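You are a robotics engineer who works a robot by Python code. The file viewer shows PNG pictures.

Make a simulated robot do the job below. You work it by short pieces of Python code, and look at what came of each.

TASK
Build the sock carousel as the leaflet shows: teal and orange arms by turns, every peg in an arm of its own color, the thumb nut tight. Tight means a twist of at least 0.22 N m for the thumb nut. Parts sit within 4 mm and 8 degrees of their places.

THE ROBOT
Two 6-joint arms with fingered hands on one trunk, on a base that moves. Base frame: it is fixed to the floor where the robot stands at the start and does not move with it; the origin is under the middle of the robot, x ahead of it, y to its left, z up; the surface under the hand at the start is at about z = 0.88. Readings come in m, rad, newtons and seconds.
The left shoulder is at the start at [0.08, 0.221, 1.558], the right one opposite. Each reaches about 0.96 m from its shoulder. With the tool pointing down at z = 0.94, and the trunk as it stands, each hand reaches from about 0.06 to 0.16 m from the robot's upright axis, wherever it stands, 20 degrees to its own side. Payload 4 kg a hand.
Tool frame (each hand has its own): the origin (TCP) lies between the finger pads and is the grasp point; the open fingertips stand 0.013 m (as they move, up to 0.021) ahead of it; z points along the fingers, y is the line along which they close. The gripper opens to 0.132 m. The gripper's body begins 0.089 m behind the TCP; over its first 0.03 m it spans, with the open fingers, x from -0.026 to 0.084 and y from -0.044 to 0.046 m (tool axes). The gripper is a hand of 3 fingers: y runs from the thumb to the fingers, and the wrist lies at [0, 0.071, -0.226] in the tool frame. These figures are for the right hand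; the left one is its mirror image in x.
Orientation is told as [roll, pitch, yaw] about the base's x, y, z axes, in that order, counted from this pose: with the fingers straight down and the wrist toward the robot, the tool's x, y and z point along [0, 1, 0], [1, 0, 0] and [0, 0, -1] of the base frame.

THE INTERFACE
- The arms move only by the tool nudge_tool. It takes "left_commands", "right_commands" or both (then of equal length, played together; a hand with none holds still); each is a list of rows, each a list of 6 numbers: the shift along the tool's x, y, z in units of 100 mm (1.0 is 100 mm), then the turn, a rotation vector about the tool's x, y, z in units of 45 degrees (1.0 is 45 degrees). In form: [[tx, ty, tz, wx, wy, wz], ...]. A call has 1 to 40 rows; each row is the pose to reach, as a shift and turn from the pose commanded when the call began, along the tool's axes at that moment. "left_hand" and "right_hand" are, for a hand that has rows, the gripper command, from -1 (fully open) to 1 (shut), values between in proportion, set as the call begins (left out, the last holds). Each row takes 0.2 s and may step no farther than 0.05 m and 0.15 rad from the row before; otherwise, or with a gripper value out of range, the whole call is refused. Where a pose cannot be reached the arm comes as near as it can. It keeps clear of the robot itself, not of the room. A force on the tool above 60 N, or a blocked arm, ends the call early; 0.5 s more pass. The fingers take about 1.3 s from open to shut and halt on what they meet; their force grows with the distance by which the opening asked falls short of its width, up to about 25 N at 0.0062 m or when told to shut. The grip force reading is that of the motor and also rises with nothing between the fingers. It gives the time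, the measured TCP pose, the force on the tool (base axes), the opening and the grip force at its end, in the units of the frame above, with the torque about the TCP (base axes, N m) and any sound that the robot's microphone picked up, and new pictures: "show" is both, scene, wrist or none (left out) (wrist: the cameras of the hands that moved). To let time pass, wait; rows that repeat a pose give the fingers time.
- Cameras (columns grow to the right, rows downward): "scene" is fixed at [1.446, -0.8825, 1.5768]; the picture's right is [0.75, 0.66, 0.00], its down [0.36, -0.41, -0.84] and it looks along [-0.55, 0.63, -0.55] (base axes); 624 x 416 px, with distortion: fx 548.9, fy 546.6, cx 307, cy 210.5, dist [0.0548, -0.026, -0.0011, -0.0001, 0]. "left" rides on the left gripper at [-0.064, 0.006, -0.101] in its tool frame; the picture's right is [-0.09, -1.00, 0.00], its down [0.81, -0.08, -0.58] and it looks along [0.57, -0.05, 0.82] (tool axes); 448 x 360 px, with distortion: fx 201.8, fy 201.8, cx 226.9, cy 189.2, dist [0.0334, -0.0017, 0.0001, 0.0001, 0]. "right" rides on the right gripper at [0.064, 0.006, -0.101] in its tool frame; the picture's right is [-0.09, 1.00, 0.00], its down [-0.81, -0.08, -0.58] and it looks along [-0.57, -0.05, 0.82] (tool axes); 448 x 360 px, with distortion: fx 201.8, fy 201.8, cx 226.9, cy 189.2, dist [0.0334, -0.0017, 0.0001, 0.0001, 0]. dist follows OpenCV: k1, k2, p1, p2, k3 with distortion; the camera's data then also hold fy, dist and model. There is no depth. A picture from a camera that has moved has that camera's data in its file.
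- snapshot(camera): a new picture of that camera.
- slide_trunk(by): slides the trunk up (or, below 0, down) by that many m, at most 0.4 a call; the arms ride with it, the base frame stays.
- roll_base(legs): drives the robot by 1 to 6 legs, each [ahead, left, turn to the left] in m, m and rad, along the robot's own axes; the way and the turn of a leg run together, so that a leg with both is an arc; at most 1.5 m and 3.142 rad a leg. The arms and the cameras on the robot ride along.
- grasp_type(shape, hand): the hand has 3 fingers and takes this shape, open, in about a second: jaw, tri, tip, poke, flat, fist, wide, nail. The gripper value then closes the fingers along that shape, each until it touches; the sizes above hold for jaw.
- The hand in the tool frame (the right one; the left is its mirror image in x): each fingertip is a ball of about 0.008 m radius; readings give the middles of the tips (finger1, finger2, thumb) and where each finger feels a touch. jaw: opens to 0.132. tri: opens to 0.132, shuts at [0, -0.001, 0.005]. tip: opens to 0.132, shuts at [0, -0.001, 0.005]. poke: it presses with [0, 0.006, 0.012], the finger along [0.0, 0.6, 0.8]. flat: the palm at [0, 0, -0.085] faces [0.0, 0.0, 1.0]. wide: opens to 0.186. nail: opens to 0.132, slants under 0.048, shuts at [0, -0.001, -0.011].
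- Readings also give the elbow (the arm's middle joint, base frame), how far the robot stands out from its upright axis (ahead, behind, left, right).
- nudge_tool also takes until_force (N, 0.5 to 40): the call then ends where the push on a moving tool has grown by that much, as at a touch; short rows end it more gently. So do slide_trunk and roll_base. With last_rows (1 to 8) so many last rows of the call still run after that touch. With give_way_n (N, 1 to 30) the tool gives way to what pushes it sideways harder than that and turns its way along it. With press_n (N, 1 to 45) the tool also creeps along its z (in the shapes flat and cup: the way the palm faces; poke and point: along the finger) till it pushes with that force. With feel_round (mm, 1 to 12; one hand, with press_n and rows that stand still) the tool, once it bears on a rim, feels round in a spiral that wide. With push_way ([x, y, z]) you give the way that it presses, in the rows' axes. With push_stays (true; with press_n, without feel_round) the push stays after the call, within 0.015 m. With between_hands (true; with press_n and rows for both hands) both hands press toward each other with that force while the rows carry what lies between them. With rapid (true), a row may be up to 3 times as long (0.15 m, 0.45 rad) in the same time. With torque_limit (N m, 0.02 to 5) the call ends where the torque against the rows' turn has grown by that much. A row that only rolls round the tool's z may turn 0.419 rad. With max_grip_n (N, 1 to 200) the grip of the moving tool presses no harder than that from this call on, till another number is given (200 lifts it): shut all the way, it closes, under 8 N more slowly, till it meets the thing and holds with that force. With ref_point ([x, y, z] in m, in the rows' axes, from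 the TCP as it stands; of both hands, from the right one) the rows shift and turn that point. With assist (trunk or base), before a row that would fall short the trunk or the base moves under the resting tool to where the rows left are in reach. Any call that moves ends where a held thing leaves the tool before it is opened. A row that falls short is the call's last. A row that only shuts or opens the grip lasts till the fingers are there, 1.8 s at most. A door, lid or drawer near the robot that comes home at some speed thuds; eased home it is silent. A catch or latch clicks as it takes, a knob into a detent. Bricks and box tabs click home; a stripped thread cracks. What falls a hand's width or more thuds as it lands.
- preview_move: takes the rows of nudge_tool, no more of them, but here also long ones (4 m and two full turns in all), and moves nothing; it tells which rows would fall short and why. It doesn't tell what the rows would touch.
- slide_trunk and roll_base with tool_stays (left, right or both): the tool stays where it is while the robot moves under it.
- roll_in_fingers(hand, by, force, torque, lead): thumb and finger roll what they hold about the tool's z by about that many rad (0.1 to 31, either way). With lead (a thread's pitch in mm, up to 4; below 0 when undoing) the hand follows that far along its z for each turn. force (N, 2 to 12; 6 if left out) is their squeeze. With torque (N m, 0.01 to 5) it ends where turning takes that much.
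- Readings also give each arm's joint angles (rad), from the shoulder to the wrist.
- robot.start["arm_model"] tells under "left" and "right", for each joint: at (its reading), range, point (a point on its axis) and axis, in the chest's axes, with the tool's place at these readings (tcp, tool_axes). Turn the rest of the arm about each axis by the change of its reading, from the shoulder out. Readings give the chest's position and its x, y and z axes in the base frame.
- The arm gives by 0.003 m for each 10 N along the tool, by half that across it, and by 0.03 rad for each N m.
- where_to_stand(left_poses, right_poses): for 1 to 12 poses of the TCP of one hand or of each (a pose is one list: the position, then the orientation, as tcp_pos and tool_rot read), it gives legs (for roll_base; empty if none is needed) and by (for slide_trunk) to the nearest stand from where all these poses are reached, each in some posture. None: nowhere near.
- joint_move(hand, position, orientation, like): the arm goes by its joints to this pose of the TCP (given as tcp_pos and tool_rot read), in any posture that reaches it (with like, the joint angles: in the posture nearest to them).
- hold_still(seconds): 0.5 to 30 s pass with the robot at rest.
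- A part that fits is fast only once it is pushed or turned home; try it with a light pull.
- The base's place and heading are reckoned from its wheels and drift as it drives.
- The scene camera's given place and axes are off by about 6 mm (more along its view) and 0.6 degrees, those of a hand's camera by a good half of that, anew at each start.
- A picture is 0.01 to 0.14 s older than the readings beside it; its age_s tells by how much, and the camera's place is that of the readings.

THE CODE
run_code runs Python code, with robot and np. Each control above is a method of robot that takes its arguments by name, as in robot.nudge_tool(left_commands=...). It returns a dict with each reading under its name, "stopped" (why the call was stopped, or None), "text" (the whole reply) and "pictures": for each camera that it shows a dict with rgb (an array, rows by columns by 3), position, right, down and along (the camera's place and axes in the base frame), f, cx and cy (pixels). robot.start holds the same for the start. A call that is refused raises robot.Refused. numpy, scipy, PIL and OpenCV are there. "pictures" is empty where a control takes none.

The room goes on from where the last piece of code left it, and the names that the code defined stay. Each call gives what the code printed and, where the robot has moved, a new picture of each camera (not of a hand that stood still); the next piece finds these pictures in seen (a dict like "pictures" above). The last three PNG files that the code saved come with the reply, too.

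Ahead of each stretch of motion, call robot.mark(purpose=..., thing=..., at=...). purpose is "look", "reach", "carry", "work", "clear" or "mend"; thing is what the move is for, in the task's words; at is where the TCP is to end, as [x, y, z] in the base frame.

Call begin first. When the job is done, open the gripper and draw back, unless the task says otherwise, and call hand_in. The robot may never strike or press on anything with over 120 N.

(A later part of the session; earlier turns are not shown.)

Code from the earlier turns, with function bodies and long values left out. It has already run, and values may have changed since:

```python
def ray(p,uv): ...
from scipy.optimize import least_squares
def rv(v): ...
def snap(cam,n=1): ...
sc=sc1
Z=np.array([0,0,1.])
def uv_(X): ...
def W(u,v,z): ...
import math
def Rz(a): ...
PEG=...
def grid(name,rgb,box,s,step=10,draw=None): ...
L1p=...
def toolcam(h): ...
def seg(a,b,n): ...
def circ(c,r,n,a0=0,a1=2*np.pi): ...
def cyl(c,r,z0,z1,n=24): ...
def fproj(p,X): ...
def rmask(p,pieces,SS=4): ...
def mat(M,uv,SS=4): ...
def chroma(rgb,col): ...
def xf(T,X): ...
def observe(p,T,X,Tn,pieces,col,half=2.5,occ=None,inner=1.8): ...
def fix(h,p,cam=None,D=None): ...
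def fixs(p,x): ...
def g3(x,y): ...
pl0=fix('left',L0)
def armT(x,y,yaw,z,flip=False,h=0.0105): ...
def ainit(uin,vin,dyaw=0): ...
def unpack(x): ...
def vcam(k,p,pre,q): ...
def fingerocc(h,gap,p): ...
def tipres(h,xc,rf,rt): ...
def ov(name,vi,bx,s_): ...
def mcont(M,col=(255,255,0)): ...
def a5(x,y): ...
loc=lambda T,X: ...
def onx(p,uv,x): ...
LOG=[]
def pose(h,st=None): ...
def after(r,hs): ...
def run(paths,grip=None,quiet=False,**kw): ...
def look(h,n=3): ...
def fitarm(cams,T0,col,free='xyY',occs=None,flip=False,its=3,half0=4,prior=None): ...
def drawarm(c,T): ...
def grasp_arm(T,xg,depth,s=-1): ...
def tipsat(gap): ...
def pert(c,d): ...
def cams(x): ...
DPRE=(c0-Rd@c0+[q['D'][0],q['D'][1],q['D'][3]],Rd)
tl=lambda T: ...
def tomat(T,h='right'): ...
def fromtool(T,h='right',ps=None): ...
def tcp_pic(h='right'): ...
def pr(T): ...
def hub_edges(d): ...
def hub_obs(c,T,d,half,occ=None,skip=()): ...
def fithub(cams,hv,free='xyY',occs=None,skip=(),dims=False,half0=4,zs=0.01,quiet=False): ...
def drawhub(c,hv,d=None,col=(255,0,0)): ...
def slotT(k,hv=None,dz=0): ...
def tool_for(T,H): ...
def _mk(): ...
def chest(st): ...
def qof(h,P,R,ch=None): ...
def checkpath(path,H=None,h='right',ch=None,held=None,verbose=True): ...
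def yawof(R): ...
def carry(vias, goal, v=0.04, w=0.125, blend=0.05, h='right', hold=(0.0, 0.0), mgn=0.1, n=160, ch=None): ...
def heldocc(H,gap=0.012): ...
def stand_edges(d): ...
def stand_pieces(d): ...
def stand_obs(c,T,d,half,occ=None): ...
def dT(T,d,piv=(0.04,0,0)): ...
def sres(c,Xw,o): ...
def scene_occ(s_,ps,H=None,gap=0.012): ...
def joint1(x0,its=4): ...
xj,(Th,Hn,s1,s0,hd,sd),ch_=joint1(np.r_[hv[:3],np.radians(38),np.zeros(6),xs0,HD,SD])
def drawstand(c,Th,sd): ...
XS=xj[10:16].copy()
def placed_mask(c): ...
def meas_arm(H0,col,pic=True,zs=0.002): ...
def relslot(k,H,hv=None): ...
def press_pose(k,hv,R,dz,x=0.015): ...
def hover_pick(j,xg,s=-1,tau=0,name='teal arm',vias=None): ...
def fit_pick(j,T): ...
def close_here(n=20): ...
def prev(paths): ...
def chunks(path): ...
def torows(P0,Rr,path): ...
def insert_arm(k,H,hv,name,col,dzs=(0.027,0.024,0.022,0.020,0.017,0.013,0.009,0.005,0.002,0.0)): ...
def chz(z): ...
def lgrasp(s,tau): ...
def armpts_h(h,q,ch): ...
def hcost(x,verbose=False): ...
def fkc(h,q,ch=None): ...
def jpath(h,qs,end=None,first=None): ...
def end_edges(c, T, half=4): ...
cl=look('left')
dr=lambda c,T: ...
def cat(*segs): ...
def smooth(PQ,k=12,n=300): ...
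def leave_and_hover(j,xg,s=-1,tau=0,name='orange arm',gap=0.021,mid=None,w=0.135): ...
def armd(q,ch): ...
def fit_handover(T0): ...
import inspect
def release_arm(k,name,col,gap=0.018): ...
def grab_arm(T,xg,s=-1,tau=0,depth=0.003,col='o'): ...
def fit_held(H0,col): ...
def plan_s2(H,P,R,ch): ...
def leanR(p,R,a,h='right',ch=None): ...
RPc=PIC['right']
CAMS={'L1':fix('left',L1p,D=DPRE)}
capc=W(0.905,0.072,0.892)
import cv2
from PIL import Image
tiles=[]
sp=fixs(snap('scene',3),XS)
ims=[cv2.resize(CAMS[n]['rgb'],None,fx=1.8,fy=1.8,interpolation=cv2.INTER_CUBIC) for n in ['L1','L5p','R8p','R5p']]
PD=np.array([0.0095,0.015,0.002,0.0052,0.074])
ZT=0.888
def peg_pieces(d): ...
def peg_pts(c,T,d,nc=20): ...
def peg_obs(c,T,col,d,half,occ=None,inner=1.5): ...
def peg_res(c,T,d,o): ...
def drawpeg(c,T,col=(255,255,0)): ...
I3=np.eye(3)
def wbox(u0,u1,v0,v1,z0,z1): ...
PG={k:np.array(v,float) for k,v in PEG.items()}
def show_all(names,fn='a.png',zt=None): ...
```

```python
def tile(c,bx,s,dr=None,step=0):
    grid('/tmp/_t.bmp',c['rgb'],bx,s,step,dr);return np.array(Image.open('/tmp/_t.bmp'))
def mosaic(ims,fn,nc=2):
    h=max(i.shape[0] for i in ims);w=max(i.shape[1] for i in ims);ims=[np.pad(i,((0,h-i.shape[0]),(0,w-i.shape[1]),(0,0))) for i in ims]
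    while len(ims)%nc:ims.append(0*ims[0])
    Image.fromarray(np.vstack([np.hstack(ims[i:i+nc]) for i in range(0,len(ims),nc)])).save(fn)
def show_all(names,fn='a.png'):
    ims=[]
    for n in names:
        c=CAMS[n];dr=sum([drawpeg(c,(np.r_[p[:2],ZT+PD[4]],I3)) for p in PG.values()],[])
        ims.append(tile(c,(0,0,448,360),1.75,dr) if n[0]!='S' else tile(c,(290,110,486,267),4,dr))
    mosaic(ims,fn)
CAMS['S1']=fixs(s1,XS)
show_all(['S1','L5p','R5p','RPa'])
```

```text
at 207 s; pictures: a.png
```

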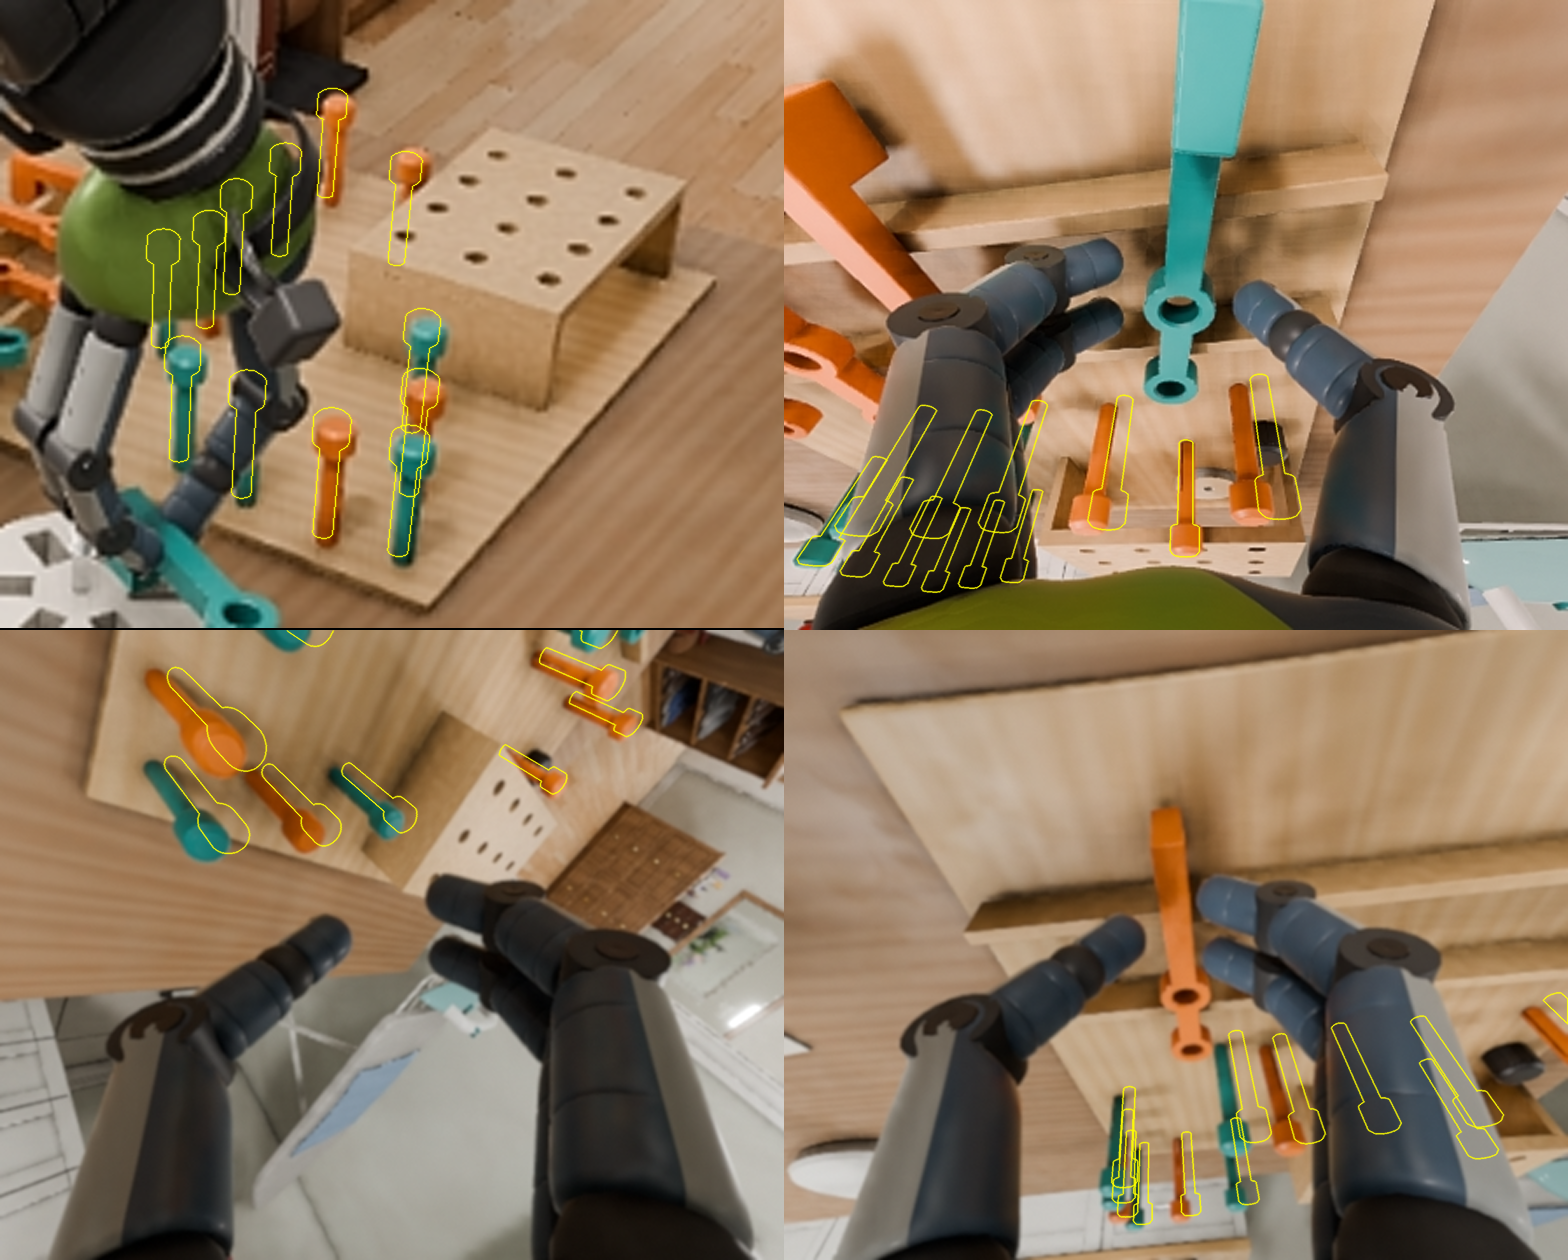

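```python
for k in PG:
    if k!='o4':PG[k]=np.array(PEG[k])+[0.007,-0.011]
CAMS['S0']=fixs(sc,XS)
names=['S0','S','L1','L4p','L5p','L6p','L8p','L9p','L7p','R5p','R6p','R8p','R9p','RPa','RPb']
keys=list(PG)
RACK=[0.835,0.965,-0.04,0.14,0.956]
def rack_pieces(Rk=None):
    u0,u1,v0,v1,zt=Rk or RACK;return [wbox(u0,u1,v0,v1,zt-0.01,zt),wbox(u0,u1,v0,v0+0.008,ZT,zt),wbox(u0,u1,v1-0.008,v1,ZT,zt)]
def adj(c,d):
    e=dict(c);Rr=rv(d[3:6]);e['position']=np.array(c['position'])+d[:3]
    for a in('right','down','along'):e[a]=Rr@np.array(c[a])
    return e
def peg_occ(c,k,P=None,rack=True):
    P=P or PG;pos=np.array(c['position']);dk=np.linalg.norm(P[k][:2]-pos[:2]);pcs=[]
    for j in P:
        if j!=k and (np.linalg.norm(P[j][:2]-pos[:2])<dk or j[0]==k[0]):pcs+=[xf((np.r_[P[j][:2],ZT+PD[4]],I3),v) for v in peg_pieces(PD)]
    if rack and np.linalg.norm(W(0.9,0.05,0)[:2]-pos[:2])<dk:pcs+=rack_pieces()
    return rmask(c,pcs)
def inview(c,X,m=0):
    p=fproj(c,X)[0];h,w=c['rgb'].shape[:2];return (X-c['position'])@c['along']>0.03 and -m<p[0]<w+m and -m<p[1]<h+m
x=np.r_[np.concatenate([PG[k] for k in keys]),PD,ZT,np.zeros(6*len(names))];nk=len(keys);x0=x.copy()
def un(x):
    return {k:x[2*i:2*i+2] for i,k in enumerate(keys)},x[2*nk:2*nk+5],x[2*nk+5],{n:adj(CAMS[n],x[2*nk+6+6*i:2*nk+12+6*i]) for i,n in enumerate(names)}
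sg=np.r_[[0.01]*2*nk,[0.001,0.002,0.001,0.001,0.003],0.003,np.concatenate([[.0004]*6 if n[0]=='S' else ([.0012]*3+[.003]*3 if n!='L1' else [.004]*3+[.006]*3) for n in names])]
import time;t0=time.time()
for it,hf in enumerate((4,2.5,1.8)):
    P,d,zt,cs=un(x);PD=d.copy();ZT=zt;O={}
    for n in names:
        for k in keys:
            T=(np.r_[P[k],zt+d[4]],I3)
            if inview(cs[n],T[0]-Z*0.03,10):
                o=peg_obs(cs[n],T,k[0],d,hf,peg_occ(cs[n],k,P))
                if len(o[0])>=6:O[n,k]=o
    def f(x):
        P,d,zt,cs=un(x);return np.r_[np.concatenate([peg_res(cs[n],(np.r_[P[k],zt+d[4]],I3),d,o) for (n,k),o in O.items()])/0.4,(x-x0)/sg]
    s=least_squares(f,x,loss='soft_l1',x_scale=0.001,max_nfev=6);x=s.x;print(it,len(O),np.median(np.abs(s.fun))*0.4,time.time()-t0)
P,d,zt,cs=un(x);PG={k:P[k].copy() for k in keys};PD=d.copy();ZT=zt;print(PD,ZT)
for k in keys:print(k,PG[k].round(4),np.round(uv_(np.r_[PG[k],0])[:2],4),[n for (n,j) in O if j==k])
CA=dict(cs);sv=dict(CAMS);CAMS.update(cs);show_all(['S0','L5p','R5p','RPa']);CAMS=sv
print((x[2*nk+6:].reshape(-1,6)*1000).round(1))
```

```text
0 91 0.3774304190436406 17.18062114715576
1 93 0.19954537955595794 34.87865424156189
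2 93 0.1877581310324786 61.356229066848755
[0.01   0.0137 0.0012 0.0054 0.0725] 0.8910674975586227
t1 [ 0.7651 -0.0225] [ 0.7562 -0.1182] ['S0', 'L9p', 'L7p', 'RPa']
o1 [0.77  0.014] [ 0.7657 -0.0827] ['S0', 'L7p', 'RPa']
t2 [0.7568 0.0558] [ 0.7578 -0.0395] ['S0', 'S', 'L4p', 'L7p', 'R5p']
o2 [0.7509 0.1127] [0.7591 0.0177] ['S0', 'S', 'L1', 'L4p', 'L5p', 'L6p', 'L8p', 'L9p', 'L7p', 'R5p', 'R6p']
o3 [0.7267 0.1968] [0.7457 0.1042] ['S0', 'S', 'L1', 'L4p', 'L5p', 'L6p', 'L8p', 'L9p', 'L7p', 'R5p', 'R6p', 'R8p', 'R9p', 'RPa']
t3 [ 0.8453 -0.1064] [ 0.8253 -0.2115] ['S0', 'L4p', 'L5p', 'L6p', 'L8p', 'L9p', 'L7p', 'RPa']
t4 [ 0.8907 -0.11  ] [ 0.8698 -0.2207] ['S0', 'S', 'L8p', 'L9p', 'RPa', 'RPb']
o5 [ 0.9436 -0.1101] [ 0.9224 -0.2275] ['S0', 'S', 'R5p', 'R6p', 'RPa', 'RPb']
t5 [ 0.9823 -0.0977] [ 0.9623 -0.22  ] ['S0', 'S', 'L7p', 'R5p', 'R6p', 'RPa', 'RPb']
o4 [0.8059 0.1649] [0.8202 0.0626] ['S0', 'S', 'L1', 'L4p', 'L5p', 'L6p', 'L8p', 'L9p', 'L7p', 'R5p', 'R6p', 'R8p', 'R9p']
t6 [0.925  0.0011] [ 0.9178 -0.1149] ['S0', 'S', 'L4p', 'L6p', 'L7p', 'R5p', 'R6p', 'RPa', 'RPb']
o6 [ 0.9575 -0.0508] [ 0.9436 -0.1704] ['S0', 'S', 'L7p', 'R5p', 'R6p', 'RPa', 'RPb']
[[-0.2  0.1 -0.1 -0.1 -0.   0.1]
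 [ 0.1 -0.3  0.   0.   0.1  0.2]
 [ 1.5  0.9 -2.3 -0.4 -2.6 -5.7]
 [-0.3  0.2  0.7 -1.1 -6.1 -1.9]
 [ 0.7 -0.6  1.2  2.1 -6.3  0.2]
 [ 0.8 -1.4  1.1  1.6 -2.  -0.5]
 [ 0.9  0.5 -0.2 -1.  -6.5 -0.8]
 [-0.5  0.8 -1.  -0.8 -7.4  1.1]
 [-0.4  0.6 -1.4  0.3  0.   0.1]
 [ 0.1  0.   0.9 -1.7  0.2  1.6]
 [ 0.8 -0.4  1.7 -4.   0.5 -0.5]
 [-0.9  0.2  0.3 -0.1  0.   3.4]
 [ 0.1 -0.8 -0.6  0.4 -0.5  2.4]
 [-0.9  1.4 -1.5 -0.2 -2.7 -2.9]
 [ 0.5  1.  -0.4 -1.6  0.7  0.7]]
at 207 s; pictures: a.png
```

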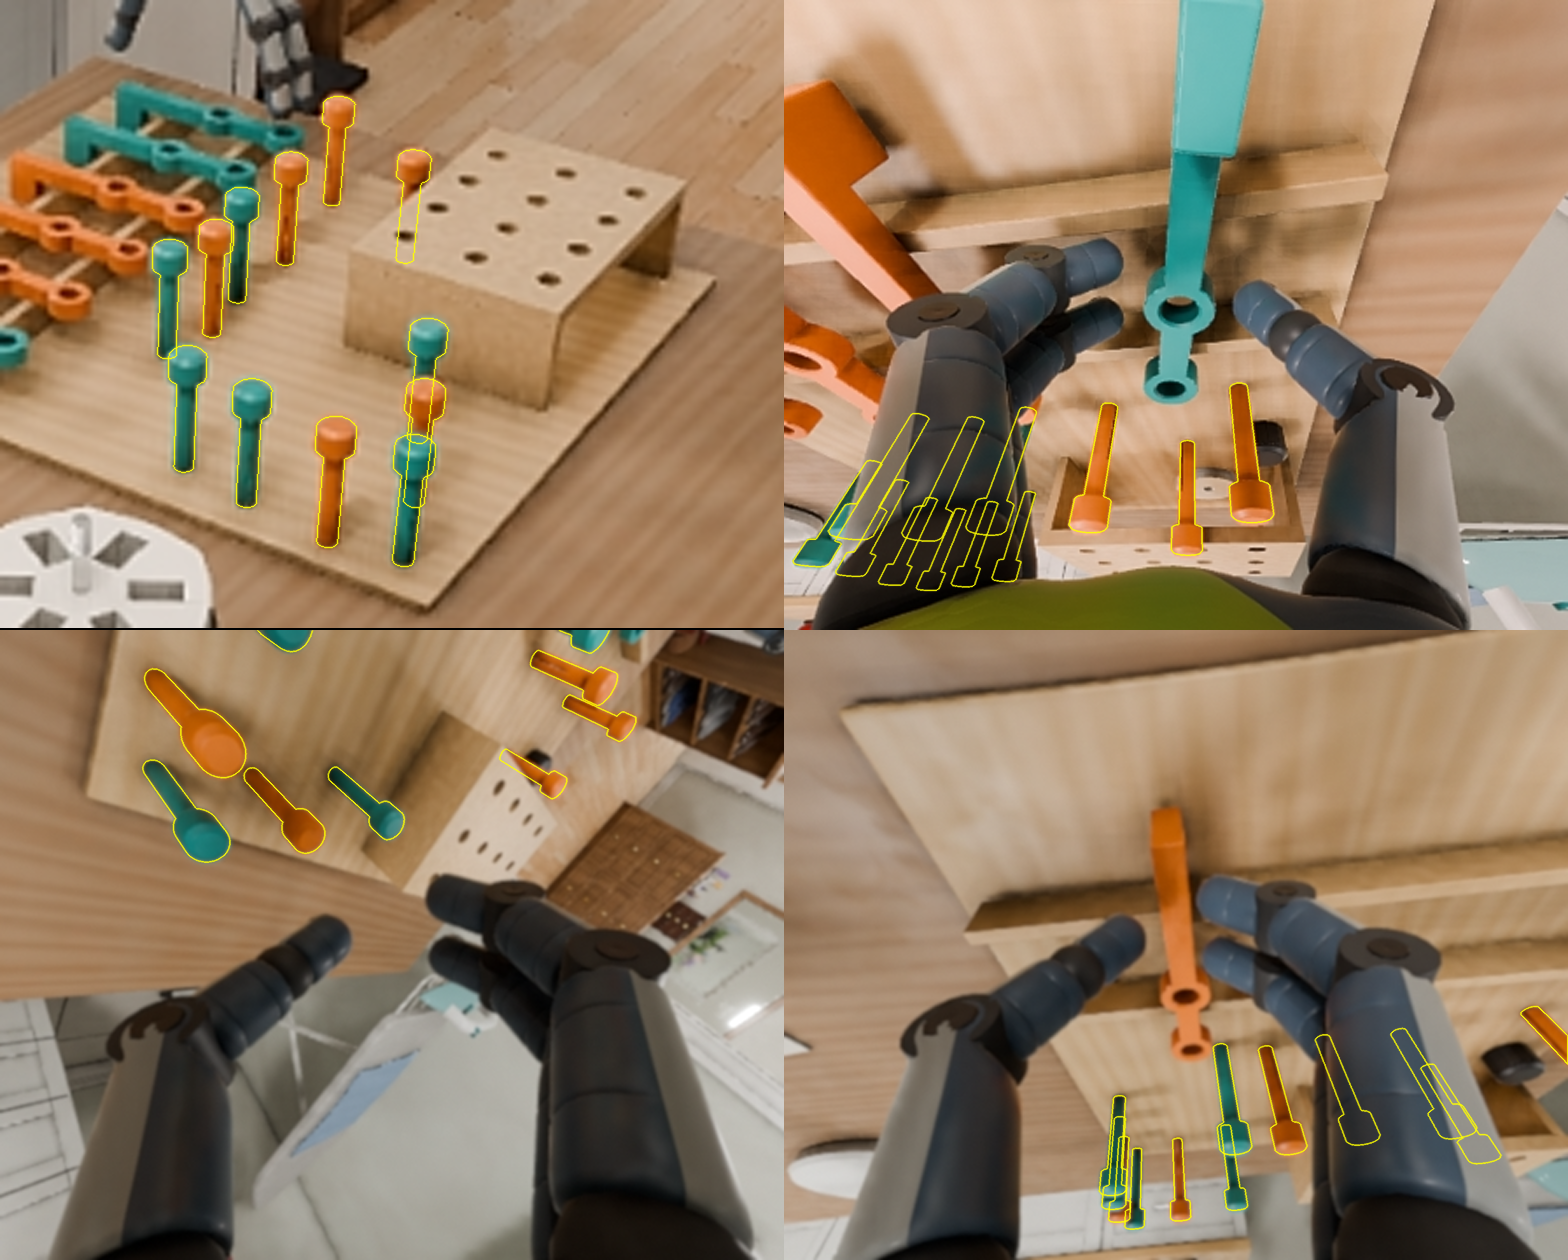

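```python
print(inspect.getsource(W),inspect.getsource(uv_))
def rack_lines(Rk):
    u0,u1,v0,v1,zt,tp,tw,ya=Rk;c0=np.array([(u0+u1)/2,(v0+v1)/2])
    def Wr(u,v,z):
        d=Rz(ya)[:2,:2]@(np.array([u,v])-c0)+c0;return W(d[0],d[1],z)
    L=[[(u0,v0,zt),(u0,v1,zt)],[(u1,v0,zt),(u1,v1,zt)],[(u0,v0,zt),(u1,v0,zt)],[(u0,v1,zt),(u1,v1,zt)],[(u0,v0+tw,zt-tp),(u0,v1-tw,zt-tp)],
       [(u0,v0,zt),(u0,v0,ZT)],[(u0,v1,zt),(u0,v1,ZT)],[(u0,v0+tw,zt-tp),(u0,v0+tw,ZT)],[(u0,v1-tw,zt-tp),(u0,v1-tw,ZT)],[(u1,v0,zt),(u1,v0,ZT)],[(u0,v0,ZT),(u1,v0,ZT)]]
    return [np.array([Wr(*a),Wr(*b)]) for a,b in L],Wr
RK=np.array([0.835,0.965,-0.04,0.14,0.956,0.009,0.007,0.0])
def drawlines(c,Ls,col=(255,0,0)):return [(fproj(c,np.linspace(l[0],l[1],12)),col) for l in Ls]
def drawcirc(c,cen,r,col=(0,255,255)):X=circ(cen,r,48)[0];return [(fproj(c,np.r_[X,X[:1]]),col)]
CAP=np.r_[W(0.905,0.072,0)[:2],0.028,0.006];NUT=np.r_[W(0.812,0.12,0)[:2],0.012,0.018]
def drawall(c):return drawlines(c,rack_lines(RK)[0])+drawcirc(c,[*CAP[:2],ZT+CAP[3]],CAP[2])+drawcirc(c,[*CAP[:2],ZT],CAP[2])+drawcirc(c,[*NUT[:2],ZT+NUT[3]],NUT[2],(0,255,0))+drawcirc(c,[*NUT[:2],ZT],NUT[2],(0,255,0))
mosaic([tile(CA['S0'],(365,130,475,225),7,drawall(CA['S0']),10),tile(CA['L8p'],(130,205,290,325),5,drawall(CA['L8p']),10),tile(CA['R8p'],(0,20,200,215),3.4,drawall(CA['R8p']),10),tile(CA['L1'],(90,0,230,120),5.5,drawall(CA['L1']),10)],'a.png')
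```

```text
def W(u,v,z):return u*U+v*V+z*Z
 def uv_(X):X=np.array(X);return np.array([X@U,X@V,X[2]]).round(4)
at 207 s; pictures: a.png
```

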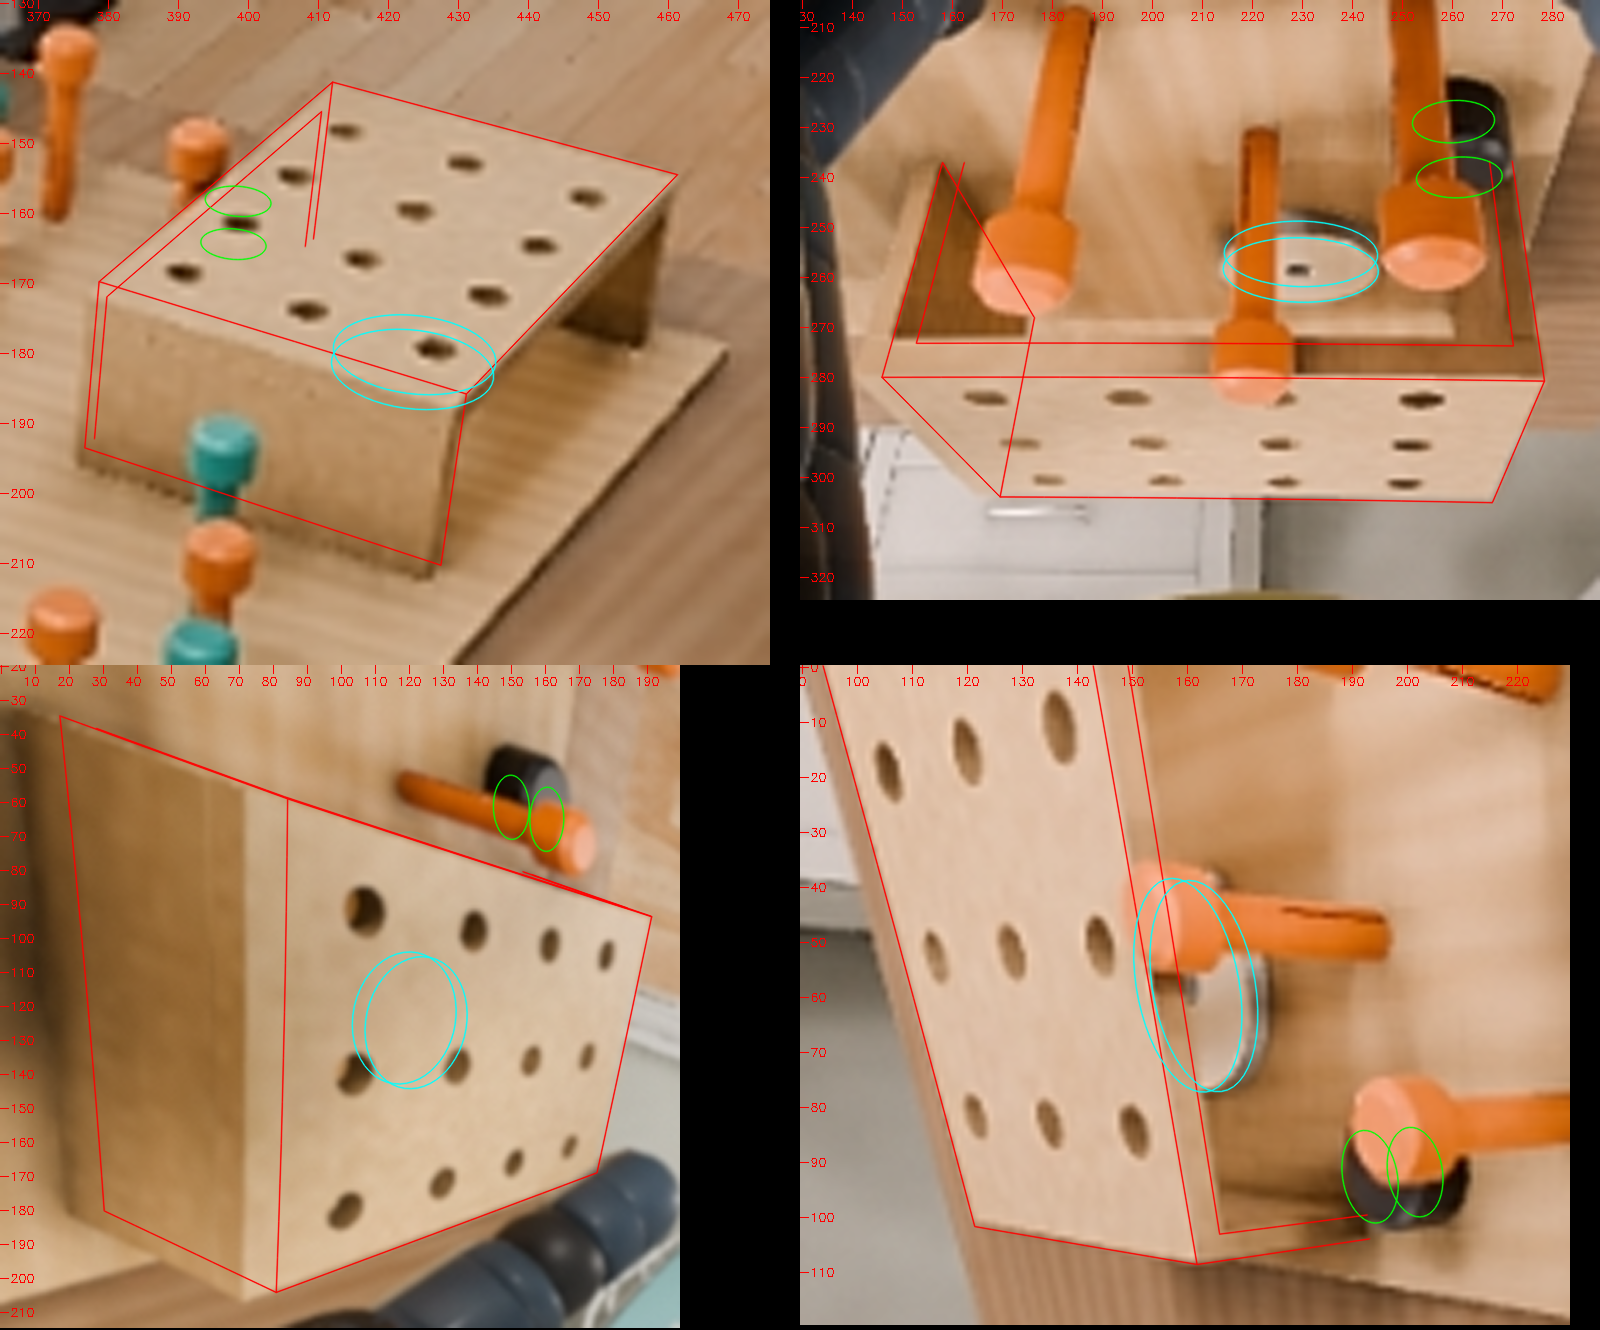

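```python
RK[2]=-0.047;RK[5]=0.010;RK[6]=0.008;RACK=[0.835,0.965,-0.047,0.14,0.956]
def cyl_pts(c,T,r,h,nc=28):
    cl=T[1].T@(np.array(c['position'])-T[0]);az=math.atan2(cl[1],cl[0]);ds=math.hypot(cl[0],cl[1]);E=[circ([0,0,z],r,nc,az,az+2*np.pi) for z in(0,-h)]
    a=math.acos(min(0.99,r/max(ds,1e-6)))
    for s in(1,-1):x,y=r*math.cos(az+s*a),r*math.sin(az+s*a);E.append(seg([x,y,0],[x,y,-h],3))
    return np.concatenate([e[0] for e in E]),np.concatenate([e[1] for e in E])
def allpeg_mask(c,extra=[],skip=()):return rmask(c,[xf((np.r_[PG[j],ZT+PD[4]],I3),v) for j in PG if j not in skip for v in peg_pieces(PD)]+extra)
def fitcyl(cams,x0,col,occs,sg,halves=(5,3,2,1.6),zb=None):
    x=np.array(x0,float);zb=ZT if zb is None else zb
    for hf in halves:
        T=lambda x:(np.array([x[0],x[1],zb+x[3]]),I3)
        O=[observe(c,T(x),*cyl_pts(c,T(x),x[2],x[3]),[cyl([0,0],x[2],-x[3],0,40)],col,hf,oc,1.3) for c,oc in zip(cams,occs)]
        s=least_squares(lambda x:np.r_[np.concatenate([sres(c,xf(T(x),cyl_pts(c,T(x),x[2],x[3])[0]),o) for c,o in zip(cams,O)])/0.4,(x-x0)/sg],x,loss='soft_l1',x_scale=0.001);x=s.x
    print('fitcyl',x.round(4),uv_(np.r_[x[:2],0])[:2],[len(o[0]) for o in O],'res %.2f'%(np.median(np.abs(s.fun))*0.4));return x
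ns=['L1','L4p','L5p','L6p','L8p','L9p','L7p']
CAP=fitcyl([CA[n] for n in ns],np.r_[W(0.902,0.072,0)[:2],0.028,0.006],'w',[allpeg_mask(CA[n],rack_pieces()[:1]) for n in ns],[.01,.01,.003,.002],halves=(3,2,1.6))
ns2=['L1','L4p','L5p','L7p','L8p','R8p','R9p','RPa']
NUT=fitcyl([CA[n] for n in ns2],np.r_[W(0.803,0.121,0)[:2],0.0135,0.018],'k',[allpeg_mask(CA[n]) for n in ns2],[.01,.01,.003,.003])
# rack holes
def hole_c(c,X,r=0.006):
    p=fproj(c,X)[0];q=fproj(c,circ(X,r*1.7,24)[0]);M=np.zeros(c['rgb'].shape[:2],np.uint8);cv2.fillConvexPoly(M,np.round(q*16).astype(np.int32),1,8,4);M=cv2.dilate(M,np.ones((2,2),np.uint8))
    g=c['rgb'][...,2].astype(float);bg=np.percentile(g[M>0],85);w=np.clip((bg-g)/bg-0.12,0,0.15)*M;ys,xs=np.mgrid[:g.shape[0],:g.shape[1]]
    return np.array([(w*xs).sum(),(w*ys).sum()])/w.sum(),w.sum()/0.15/cv2.contourArea(q.astype(np.float32))*(r*1.7)**2
xh=np.array([0.898,0.047,0.045,0.040,0.0,0.956])
def holes(x):return {(i,j):W(*(x[:2]+Rz(x[4])[:2,:2]@[(i-1)*x[2],(j-1.5)*x[3]]),x[5]) for i in range(3) for j in range(4)}
for it in range(3):
    ob=[]
    for n in ['S0','L1','L8p','L4p','R8p','R9p','R6p']:
        oc=allpeg_mask(CA[n])
        for k,X in holes(xh).items():
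            if inview(CA[n],X,-8) and not mat(oc,fproj(CA[n],circ(X,0.011,12)[0])).any():ob.append((n,k,*hole_c(CA[n],X)))
    s=least_squares(lambda x:np.concatenate([fproj(CA[n],holes(x)[k])[0]-p for n,k,p,a in ob]),xh,loss='soft_l1',f_scale=0.4,x_scale=0.001);xh=s.x
print('holes',xh.round(4),len(ob),np.median(np.abs(s.fun)).round(2),'radius',np.sqrt(np.median([a for n,k,p,a in ob if n in('R8p','R9p','L1')])))
RHOLE=holes(xh)
mosaic([tile(CA['L5p'],(205,225,305,305),7,drawall(CA['L5p']),10),tile(CA['L8p'],(190,205,290,285),7,drawall(CA['L8p']),10),tile(CA['R8p'],(90,30,190,110),7,drawall(CA['R8p']),10),tile(CA['L1'],(130,30,230,110),7,drawall(CA['L1']),10)],'a.png')
```

```text
fitcyl [0.8859 0.1845 0.028  0.006 ] [0.902 0.072] [0, 0, 0, 0, 0, 0, 0] res 0.00
fitcyl [0.7847 0.2182 0.0164 0.0238] [0.8058 0.1181] [9, 13, 13, 13, 10, 12, 12, 19] res 0.22
holes [ 0.9002  0.0452  0.0447  0.0417 -0.0021  0.9553] 78 0.13 radius 0.006980074415875521
at 207 s; pictures: a.png
```

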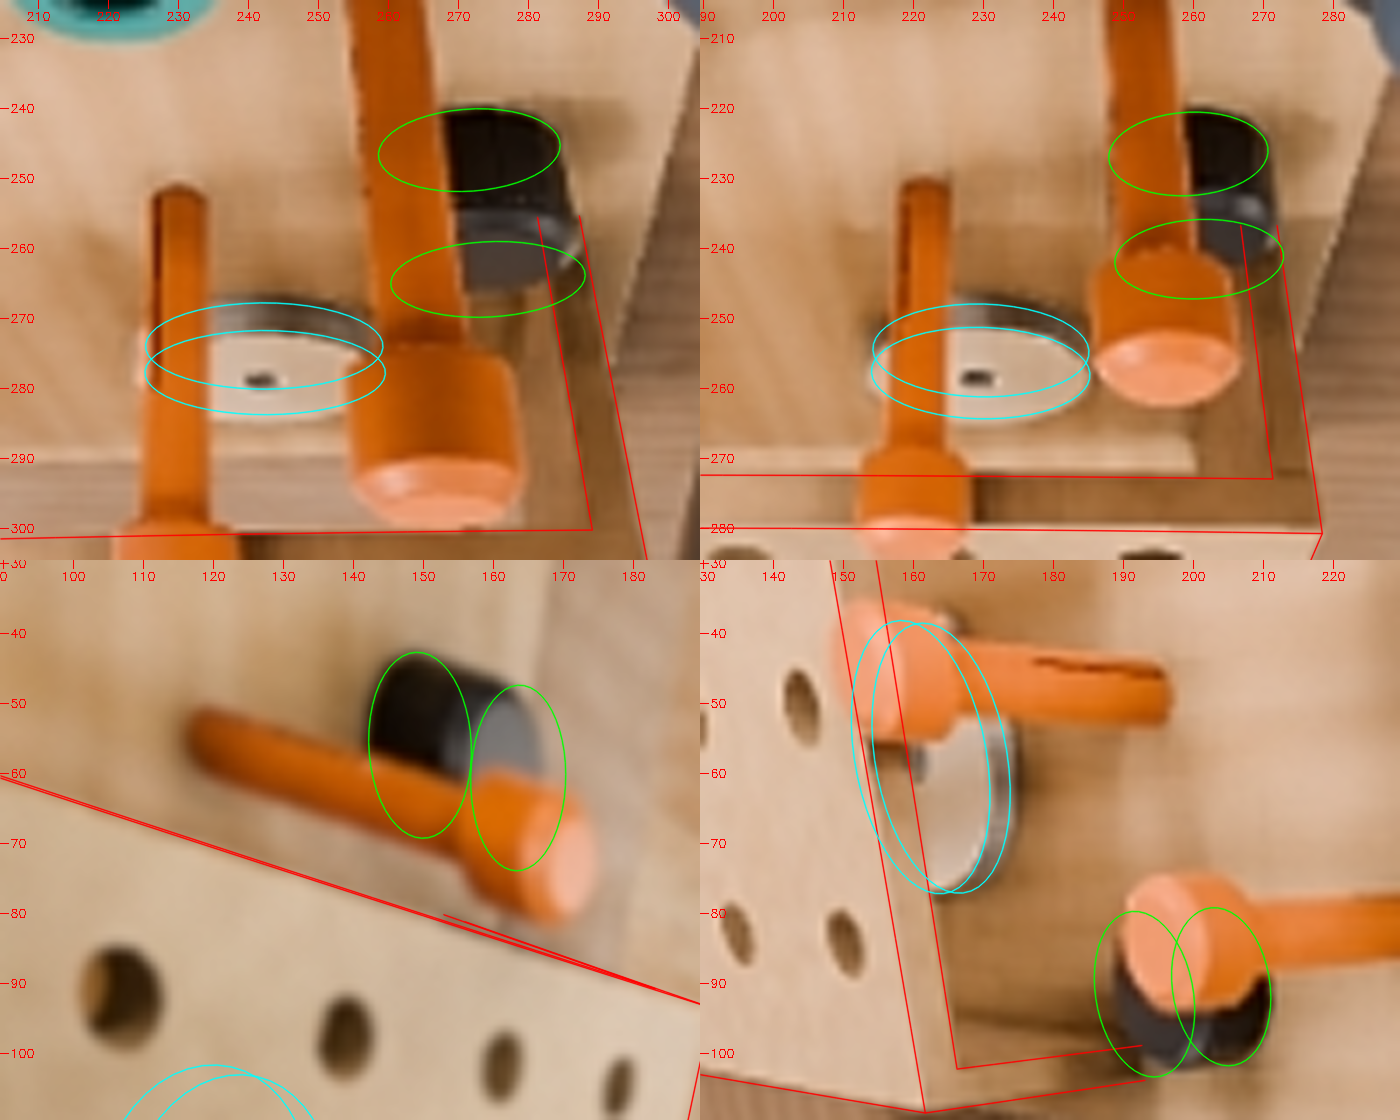

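```python
CAP=np.r_[W(0.901,0.0715,0)[:2],0.030,0.007];NUT=np.r_[W(0.805,0.119,0)[:2],0.0155,0.019]
print([ (k,LOG[-1][k]) for k in LOG[-1] if 'tip' in k.lower() or 'finger' in k])
mosaic([tile(CAMS['RPa'],(0,100,448,360),3,None,20)],'a.png',1)
mosaic([tile(CAMS['L1'],(0,100,448,360),3,None,20)],'b.png',1)
```

```text
[('left_finger_gap', 0.0456), ('left_fingertips', [[-0.012, 0.0301, 0.0044], [0.0124, 0.0302, 0.0044], [-0.0003, -0.0325, 0.0043]]), ('right_finger_gap', 0.0177), ('right_fingertips', [[0.0124, 0.016, 0.005], [-0.0118, 0.0158, 0.0064], [0.0, -0.0171, 0.0024]])]
at 207 s; pictures: a.png, b.png
```

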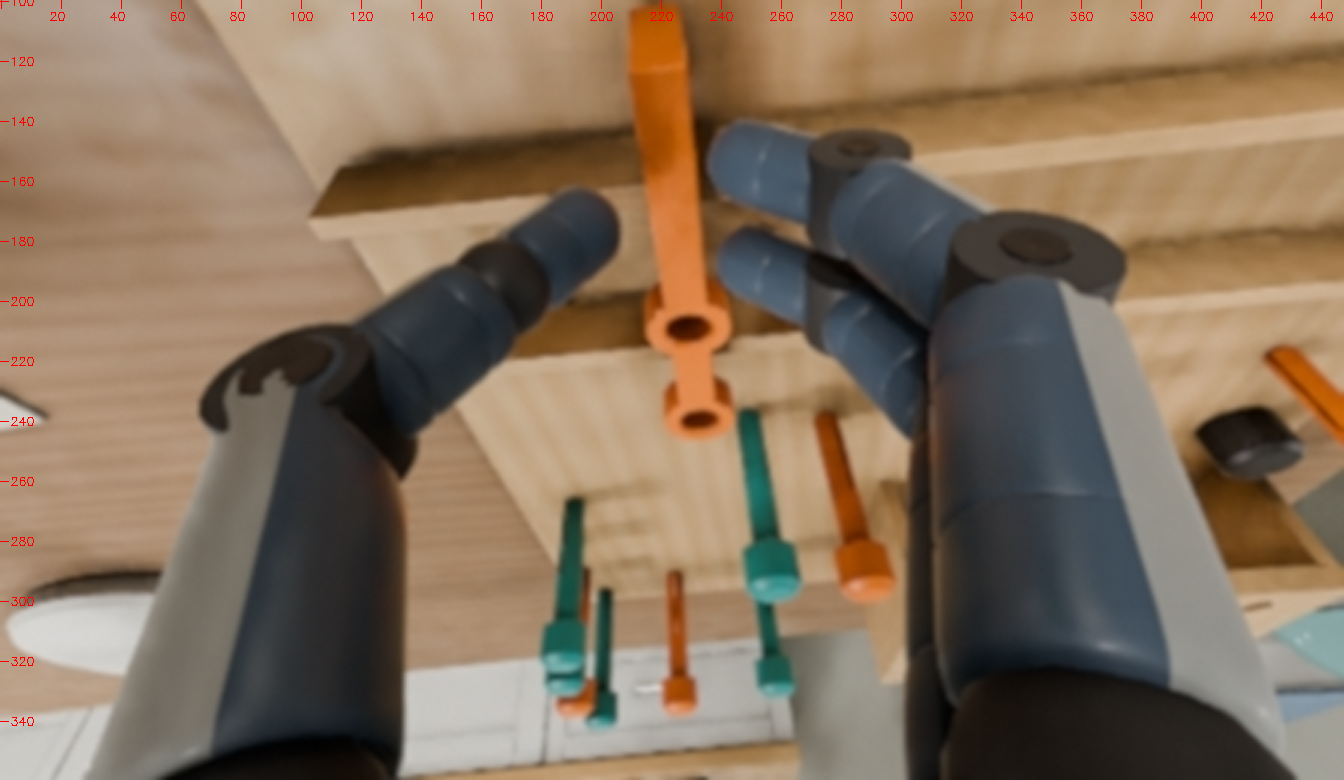

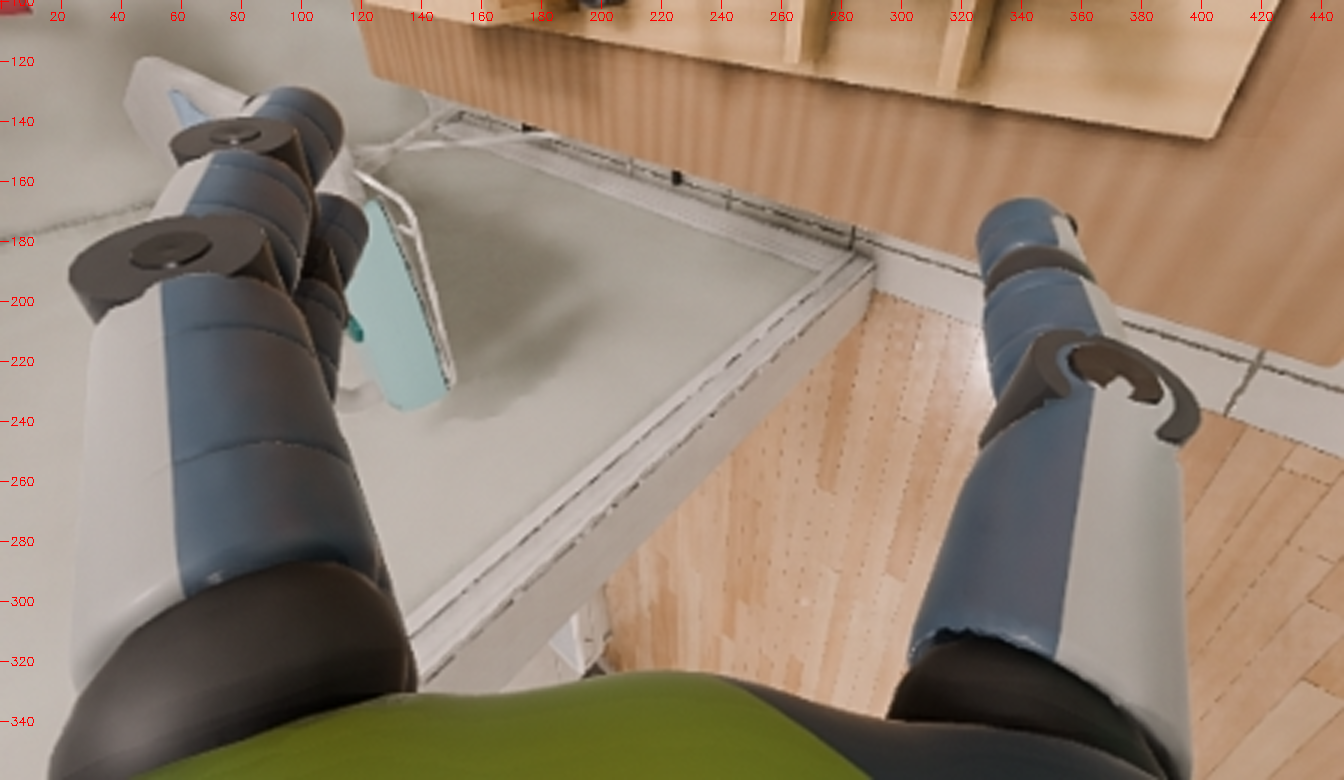

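```python
def onx(h,uv,x):
    o,d=ray(toolcam(h),uv);return o+d*(x-o[0])/d[0]
for nm,h,uv,x in [('thumb tip','right',(192.5,176),0),('thumb DIP','right',(167,196),0),('thumb PIP face','right',(95,222),0.0115),('thumb PIP mid','right',(110,238),0),('thumb prox low','right',(84,350),0),('thumb prox mid','right',(96,290),0),
   ('f1 tip','right',(250,154.5),0.012),('f1 DIP','right',(286,149),0.021),('f1 PIP','right',(344,181),0.0235),('f1 prox low','right',(366,330),0.012),
   ('open thumb tip','left',(342,180),0),('open DIP','left',(346,197),0),('open PIP face','left',(371,224),-0.0115),('open prox low','left',(348,320),0),('open f1 DIP','left',(78,144),-0.021),('open f1 PIP','left',(57,183),-0.0235),('open f1 low','left',(78,305),-0.012)]:
    print(nm,(onx(h,uv,x)*1000).round(1))
```

```text
thumb tip [  0.  -18.    4.6]
thumb DIP [  0.  -29.2 -14.1]
thumb PIP face [ 11.5 -46.9 -43.5]
thumb PIP mid [  0.  -47.  -41.4]
thumb prox low [  0.  -34.8 -80.1]
thumb prox mid [  0.  -40.6 -64.1]
f1 tip [12.  17.1  2.6]
f1 DIP [ 21.   32.3 -13.5]
f1 PIP [ 23.5  42.5 -46.1]
f1 prox low [ 12.   32.3 -82.7]
open thumb tip [  0.  -75.9   3.4]
open DIP [  0.  -69.3 -15.3]
open PIP face [-11.5 -57.5 -49.2]
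open prox low [  0.  -37.9 -79.4]
open f1 DIP [-21.   68.5 -18.9]
open f1 PIP [-23.5  54.4 -53. ]
open f1 low [-12.   33.8 -83.8]
at 207 s; pictures: none, as the robot has not moved
```

```python
ims=[]
for n in ['pr3','pr2','pl1','pl0','cr','cl','cl4','c4','R2p','R3p','L3p','R4p']:
    c=globals()[n];im=np.ascontiguousarray(cv2.resize(c['rgb'],(400,321)));cv2.putText(im,n,(5,20),0,0.7,(255,0,0),2);ims.append(im)
mosaic(ims,'a.png',4)
print(onx('left',(357,174),-0.005)*1000)
```

```text
[ -5.     -83.4588   3.6686]
at 207 s; pictures: a.png
```

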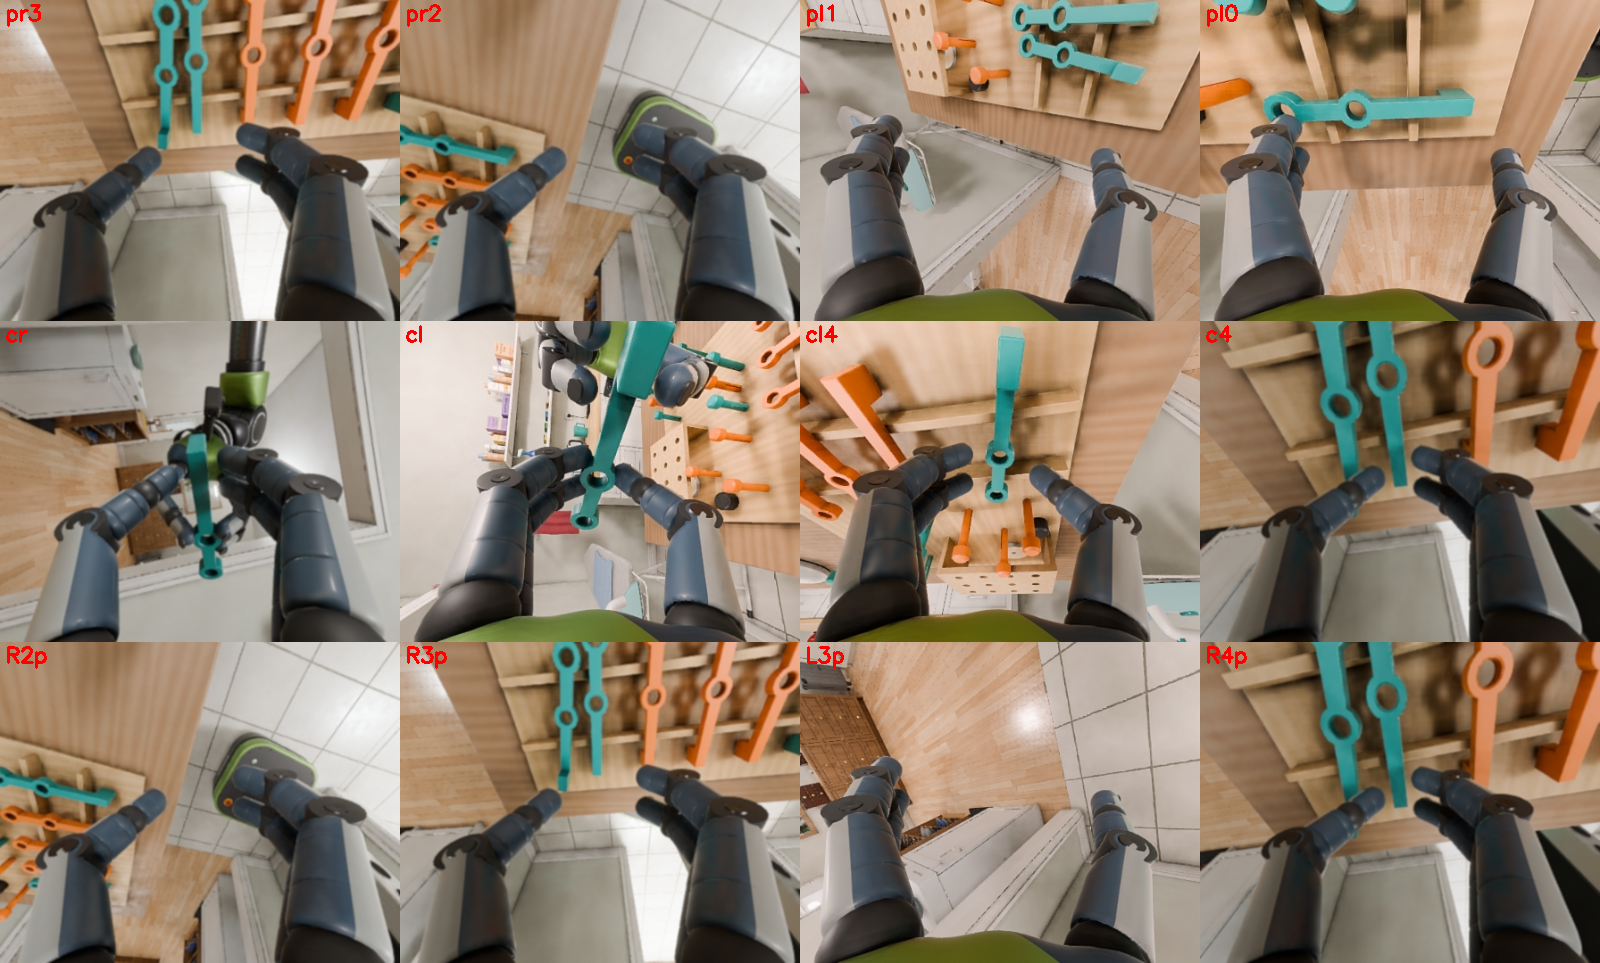

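```python
mosaic([tile(cl,(140,0,370,110),6,None,20),tile(pl0,(320,150,400,230),8,None,10)],'a.png',1)
tt=[]
for i,l in enumerate(LOG):
    for h in('left','right'):
        t=l.get(h+'_touch')
        if t:
            for j in range(3):
                if t[j] is not None and l[h+'_gripper_force']<2:tt.append((i,h,j,(np.array(t[j])-l[h+'_fingertips'][j]).round(4),l[h+'_finger_gap'],l.get(h+'_mean force',l[h+'_ft_force'])))
for t in tt:print(t)
```

```text
(43, 'right', 2, array([ 0.0061, -0.0018,  0.0109]), 0.0198, [-0.75, 0.62, 1.54])
(45, 'right', 0, array([ 0.0033, -0.0005,  0.0094]), 0.02, [0.8, -0.6, 1.6])
(49, 'right', 1, array([-0.0038, -0.0017,  0.0096]), 0.0191, [-0.29, -0.31, 2.06])
(49, 'right', 2, array([-0.0048, -0.0018,  0.0114]), 0.0191, [-0.29, -0.31, 2.06])
(51, 'right', 0, array([ 0.0028, -0.0025,  0.0089]), 0.0179, [-0.7, -1.1, 2.4])
(55, 'right', 2, array([-0.0005, -0.0009,  0.0102]), 0.0159, [0.55, 0.8, 3.03])
(57, 'right', 1, array([-0.0001, -0.0024,  0.0094]), 0.0192, [-1.7, 0.7, 4.4])
(62, 'right', 0, array([0.0053, 0.0044, 0.0037]), 0.0177, [0.17, 0.59, 2.64])
(62, 'right', 2, array([ 0.005 , -0.0013,  0.0116]), 0.0177, [0.17, 0.59, 2.64])
at 207 s; pictures: a.png
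```

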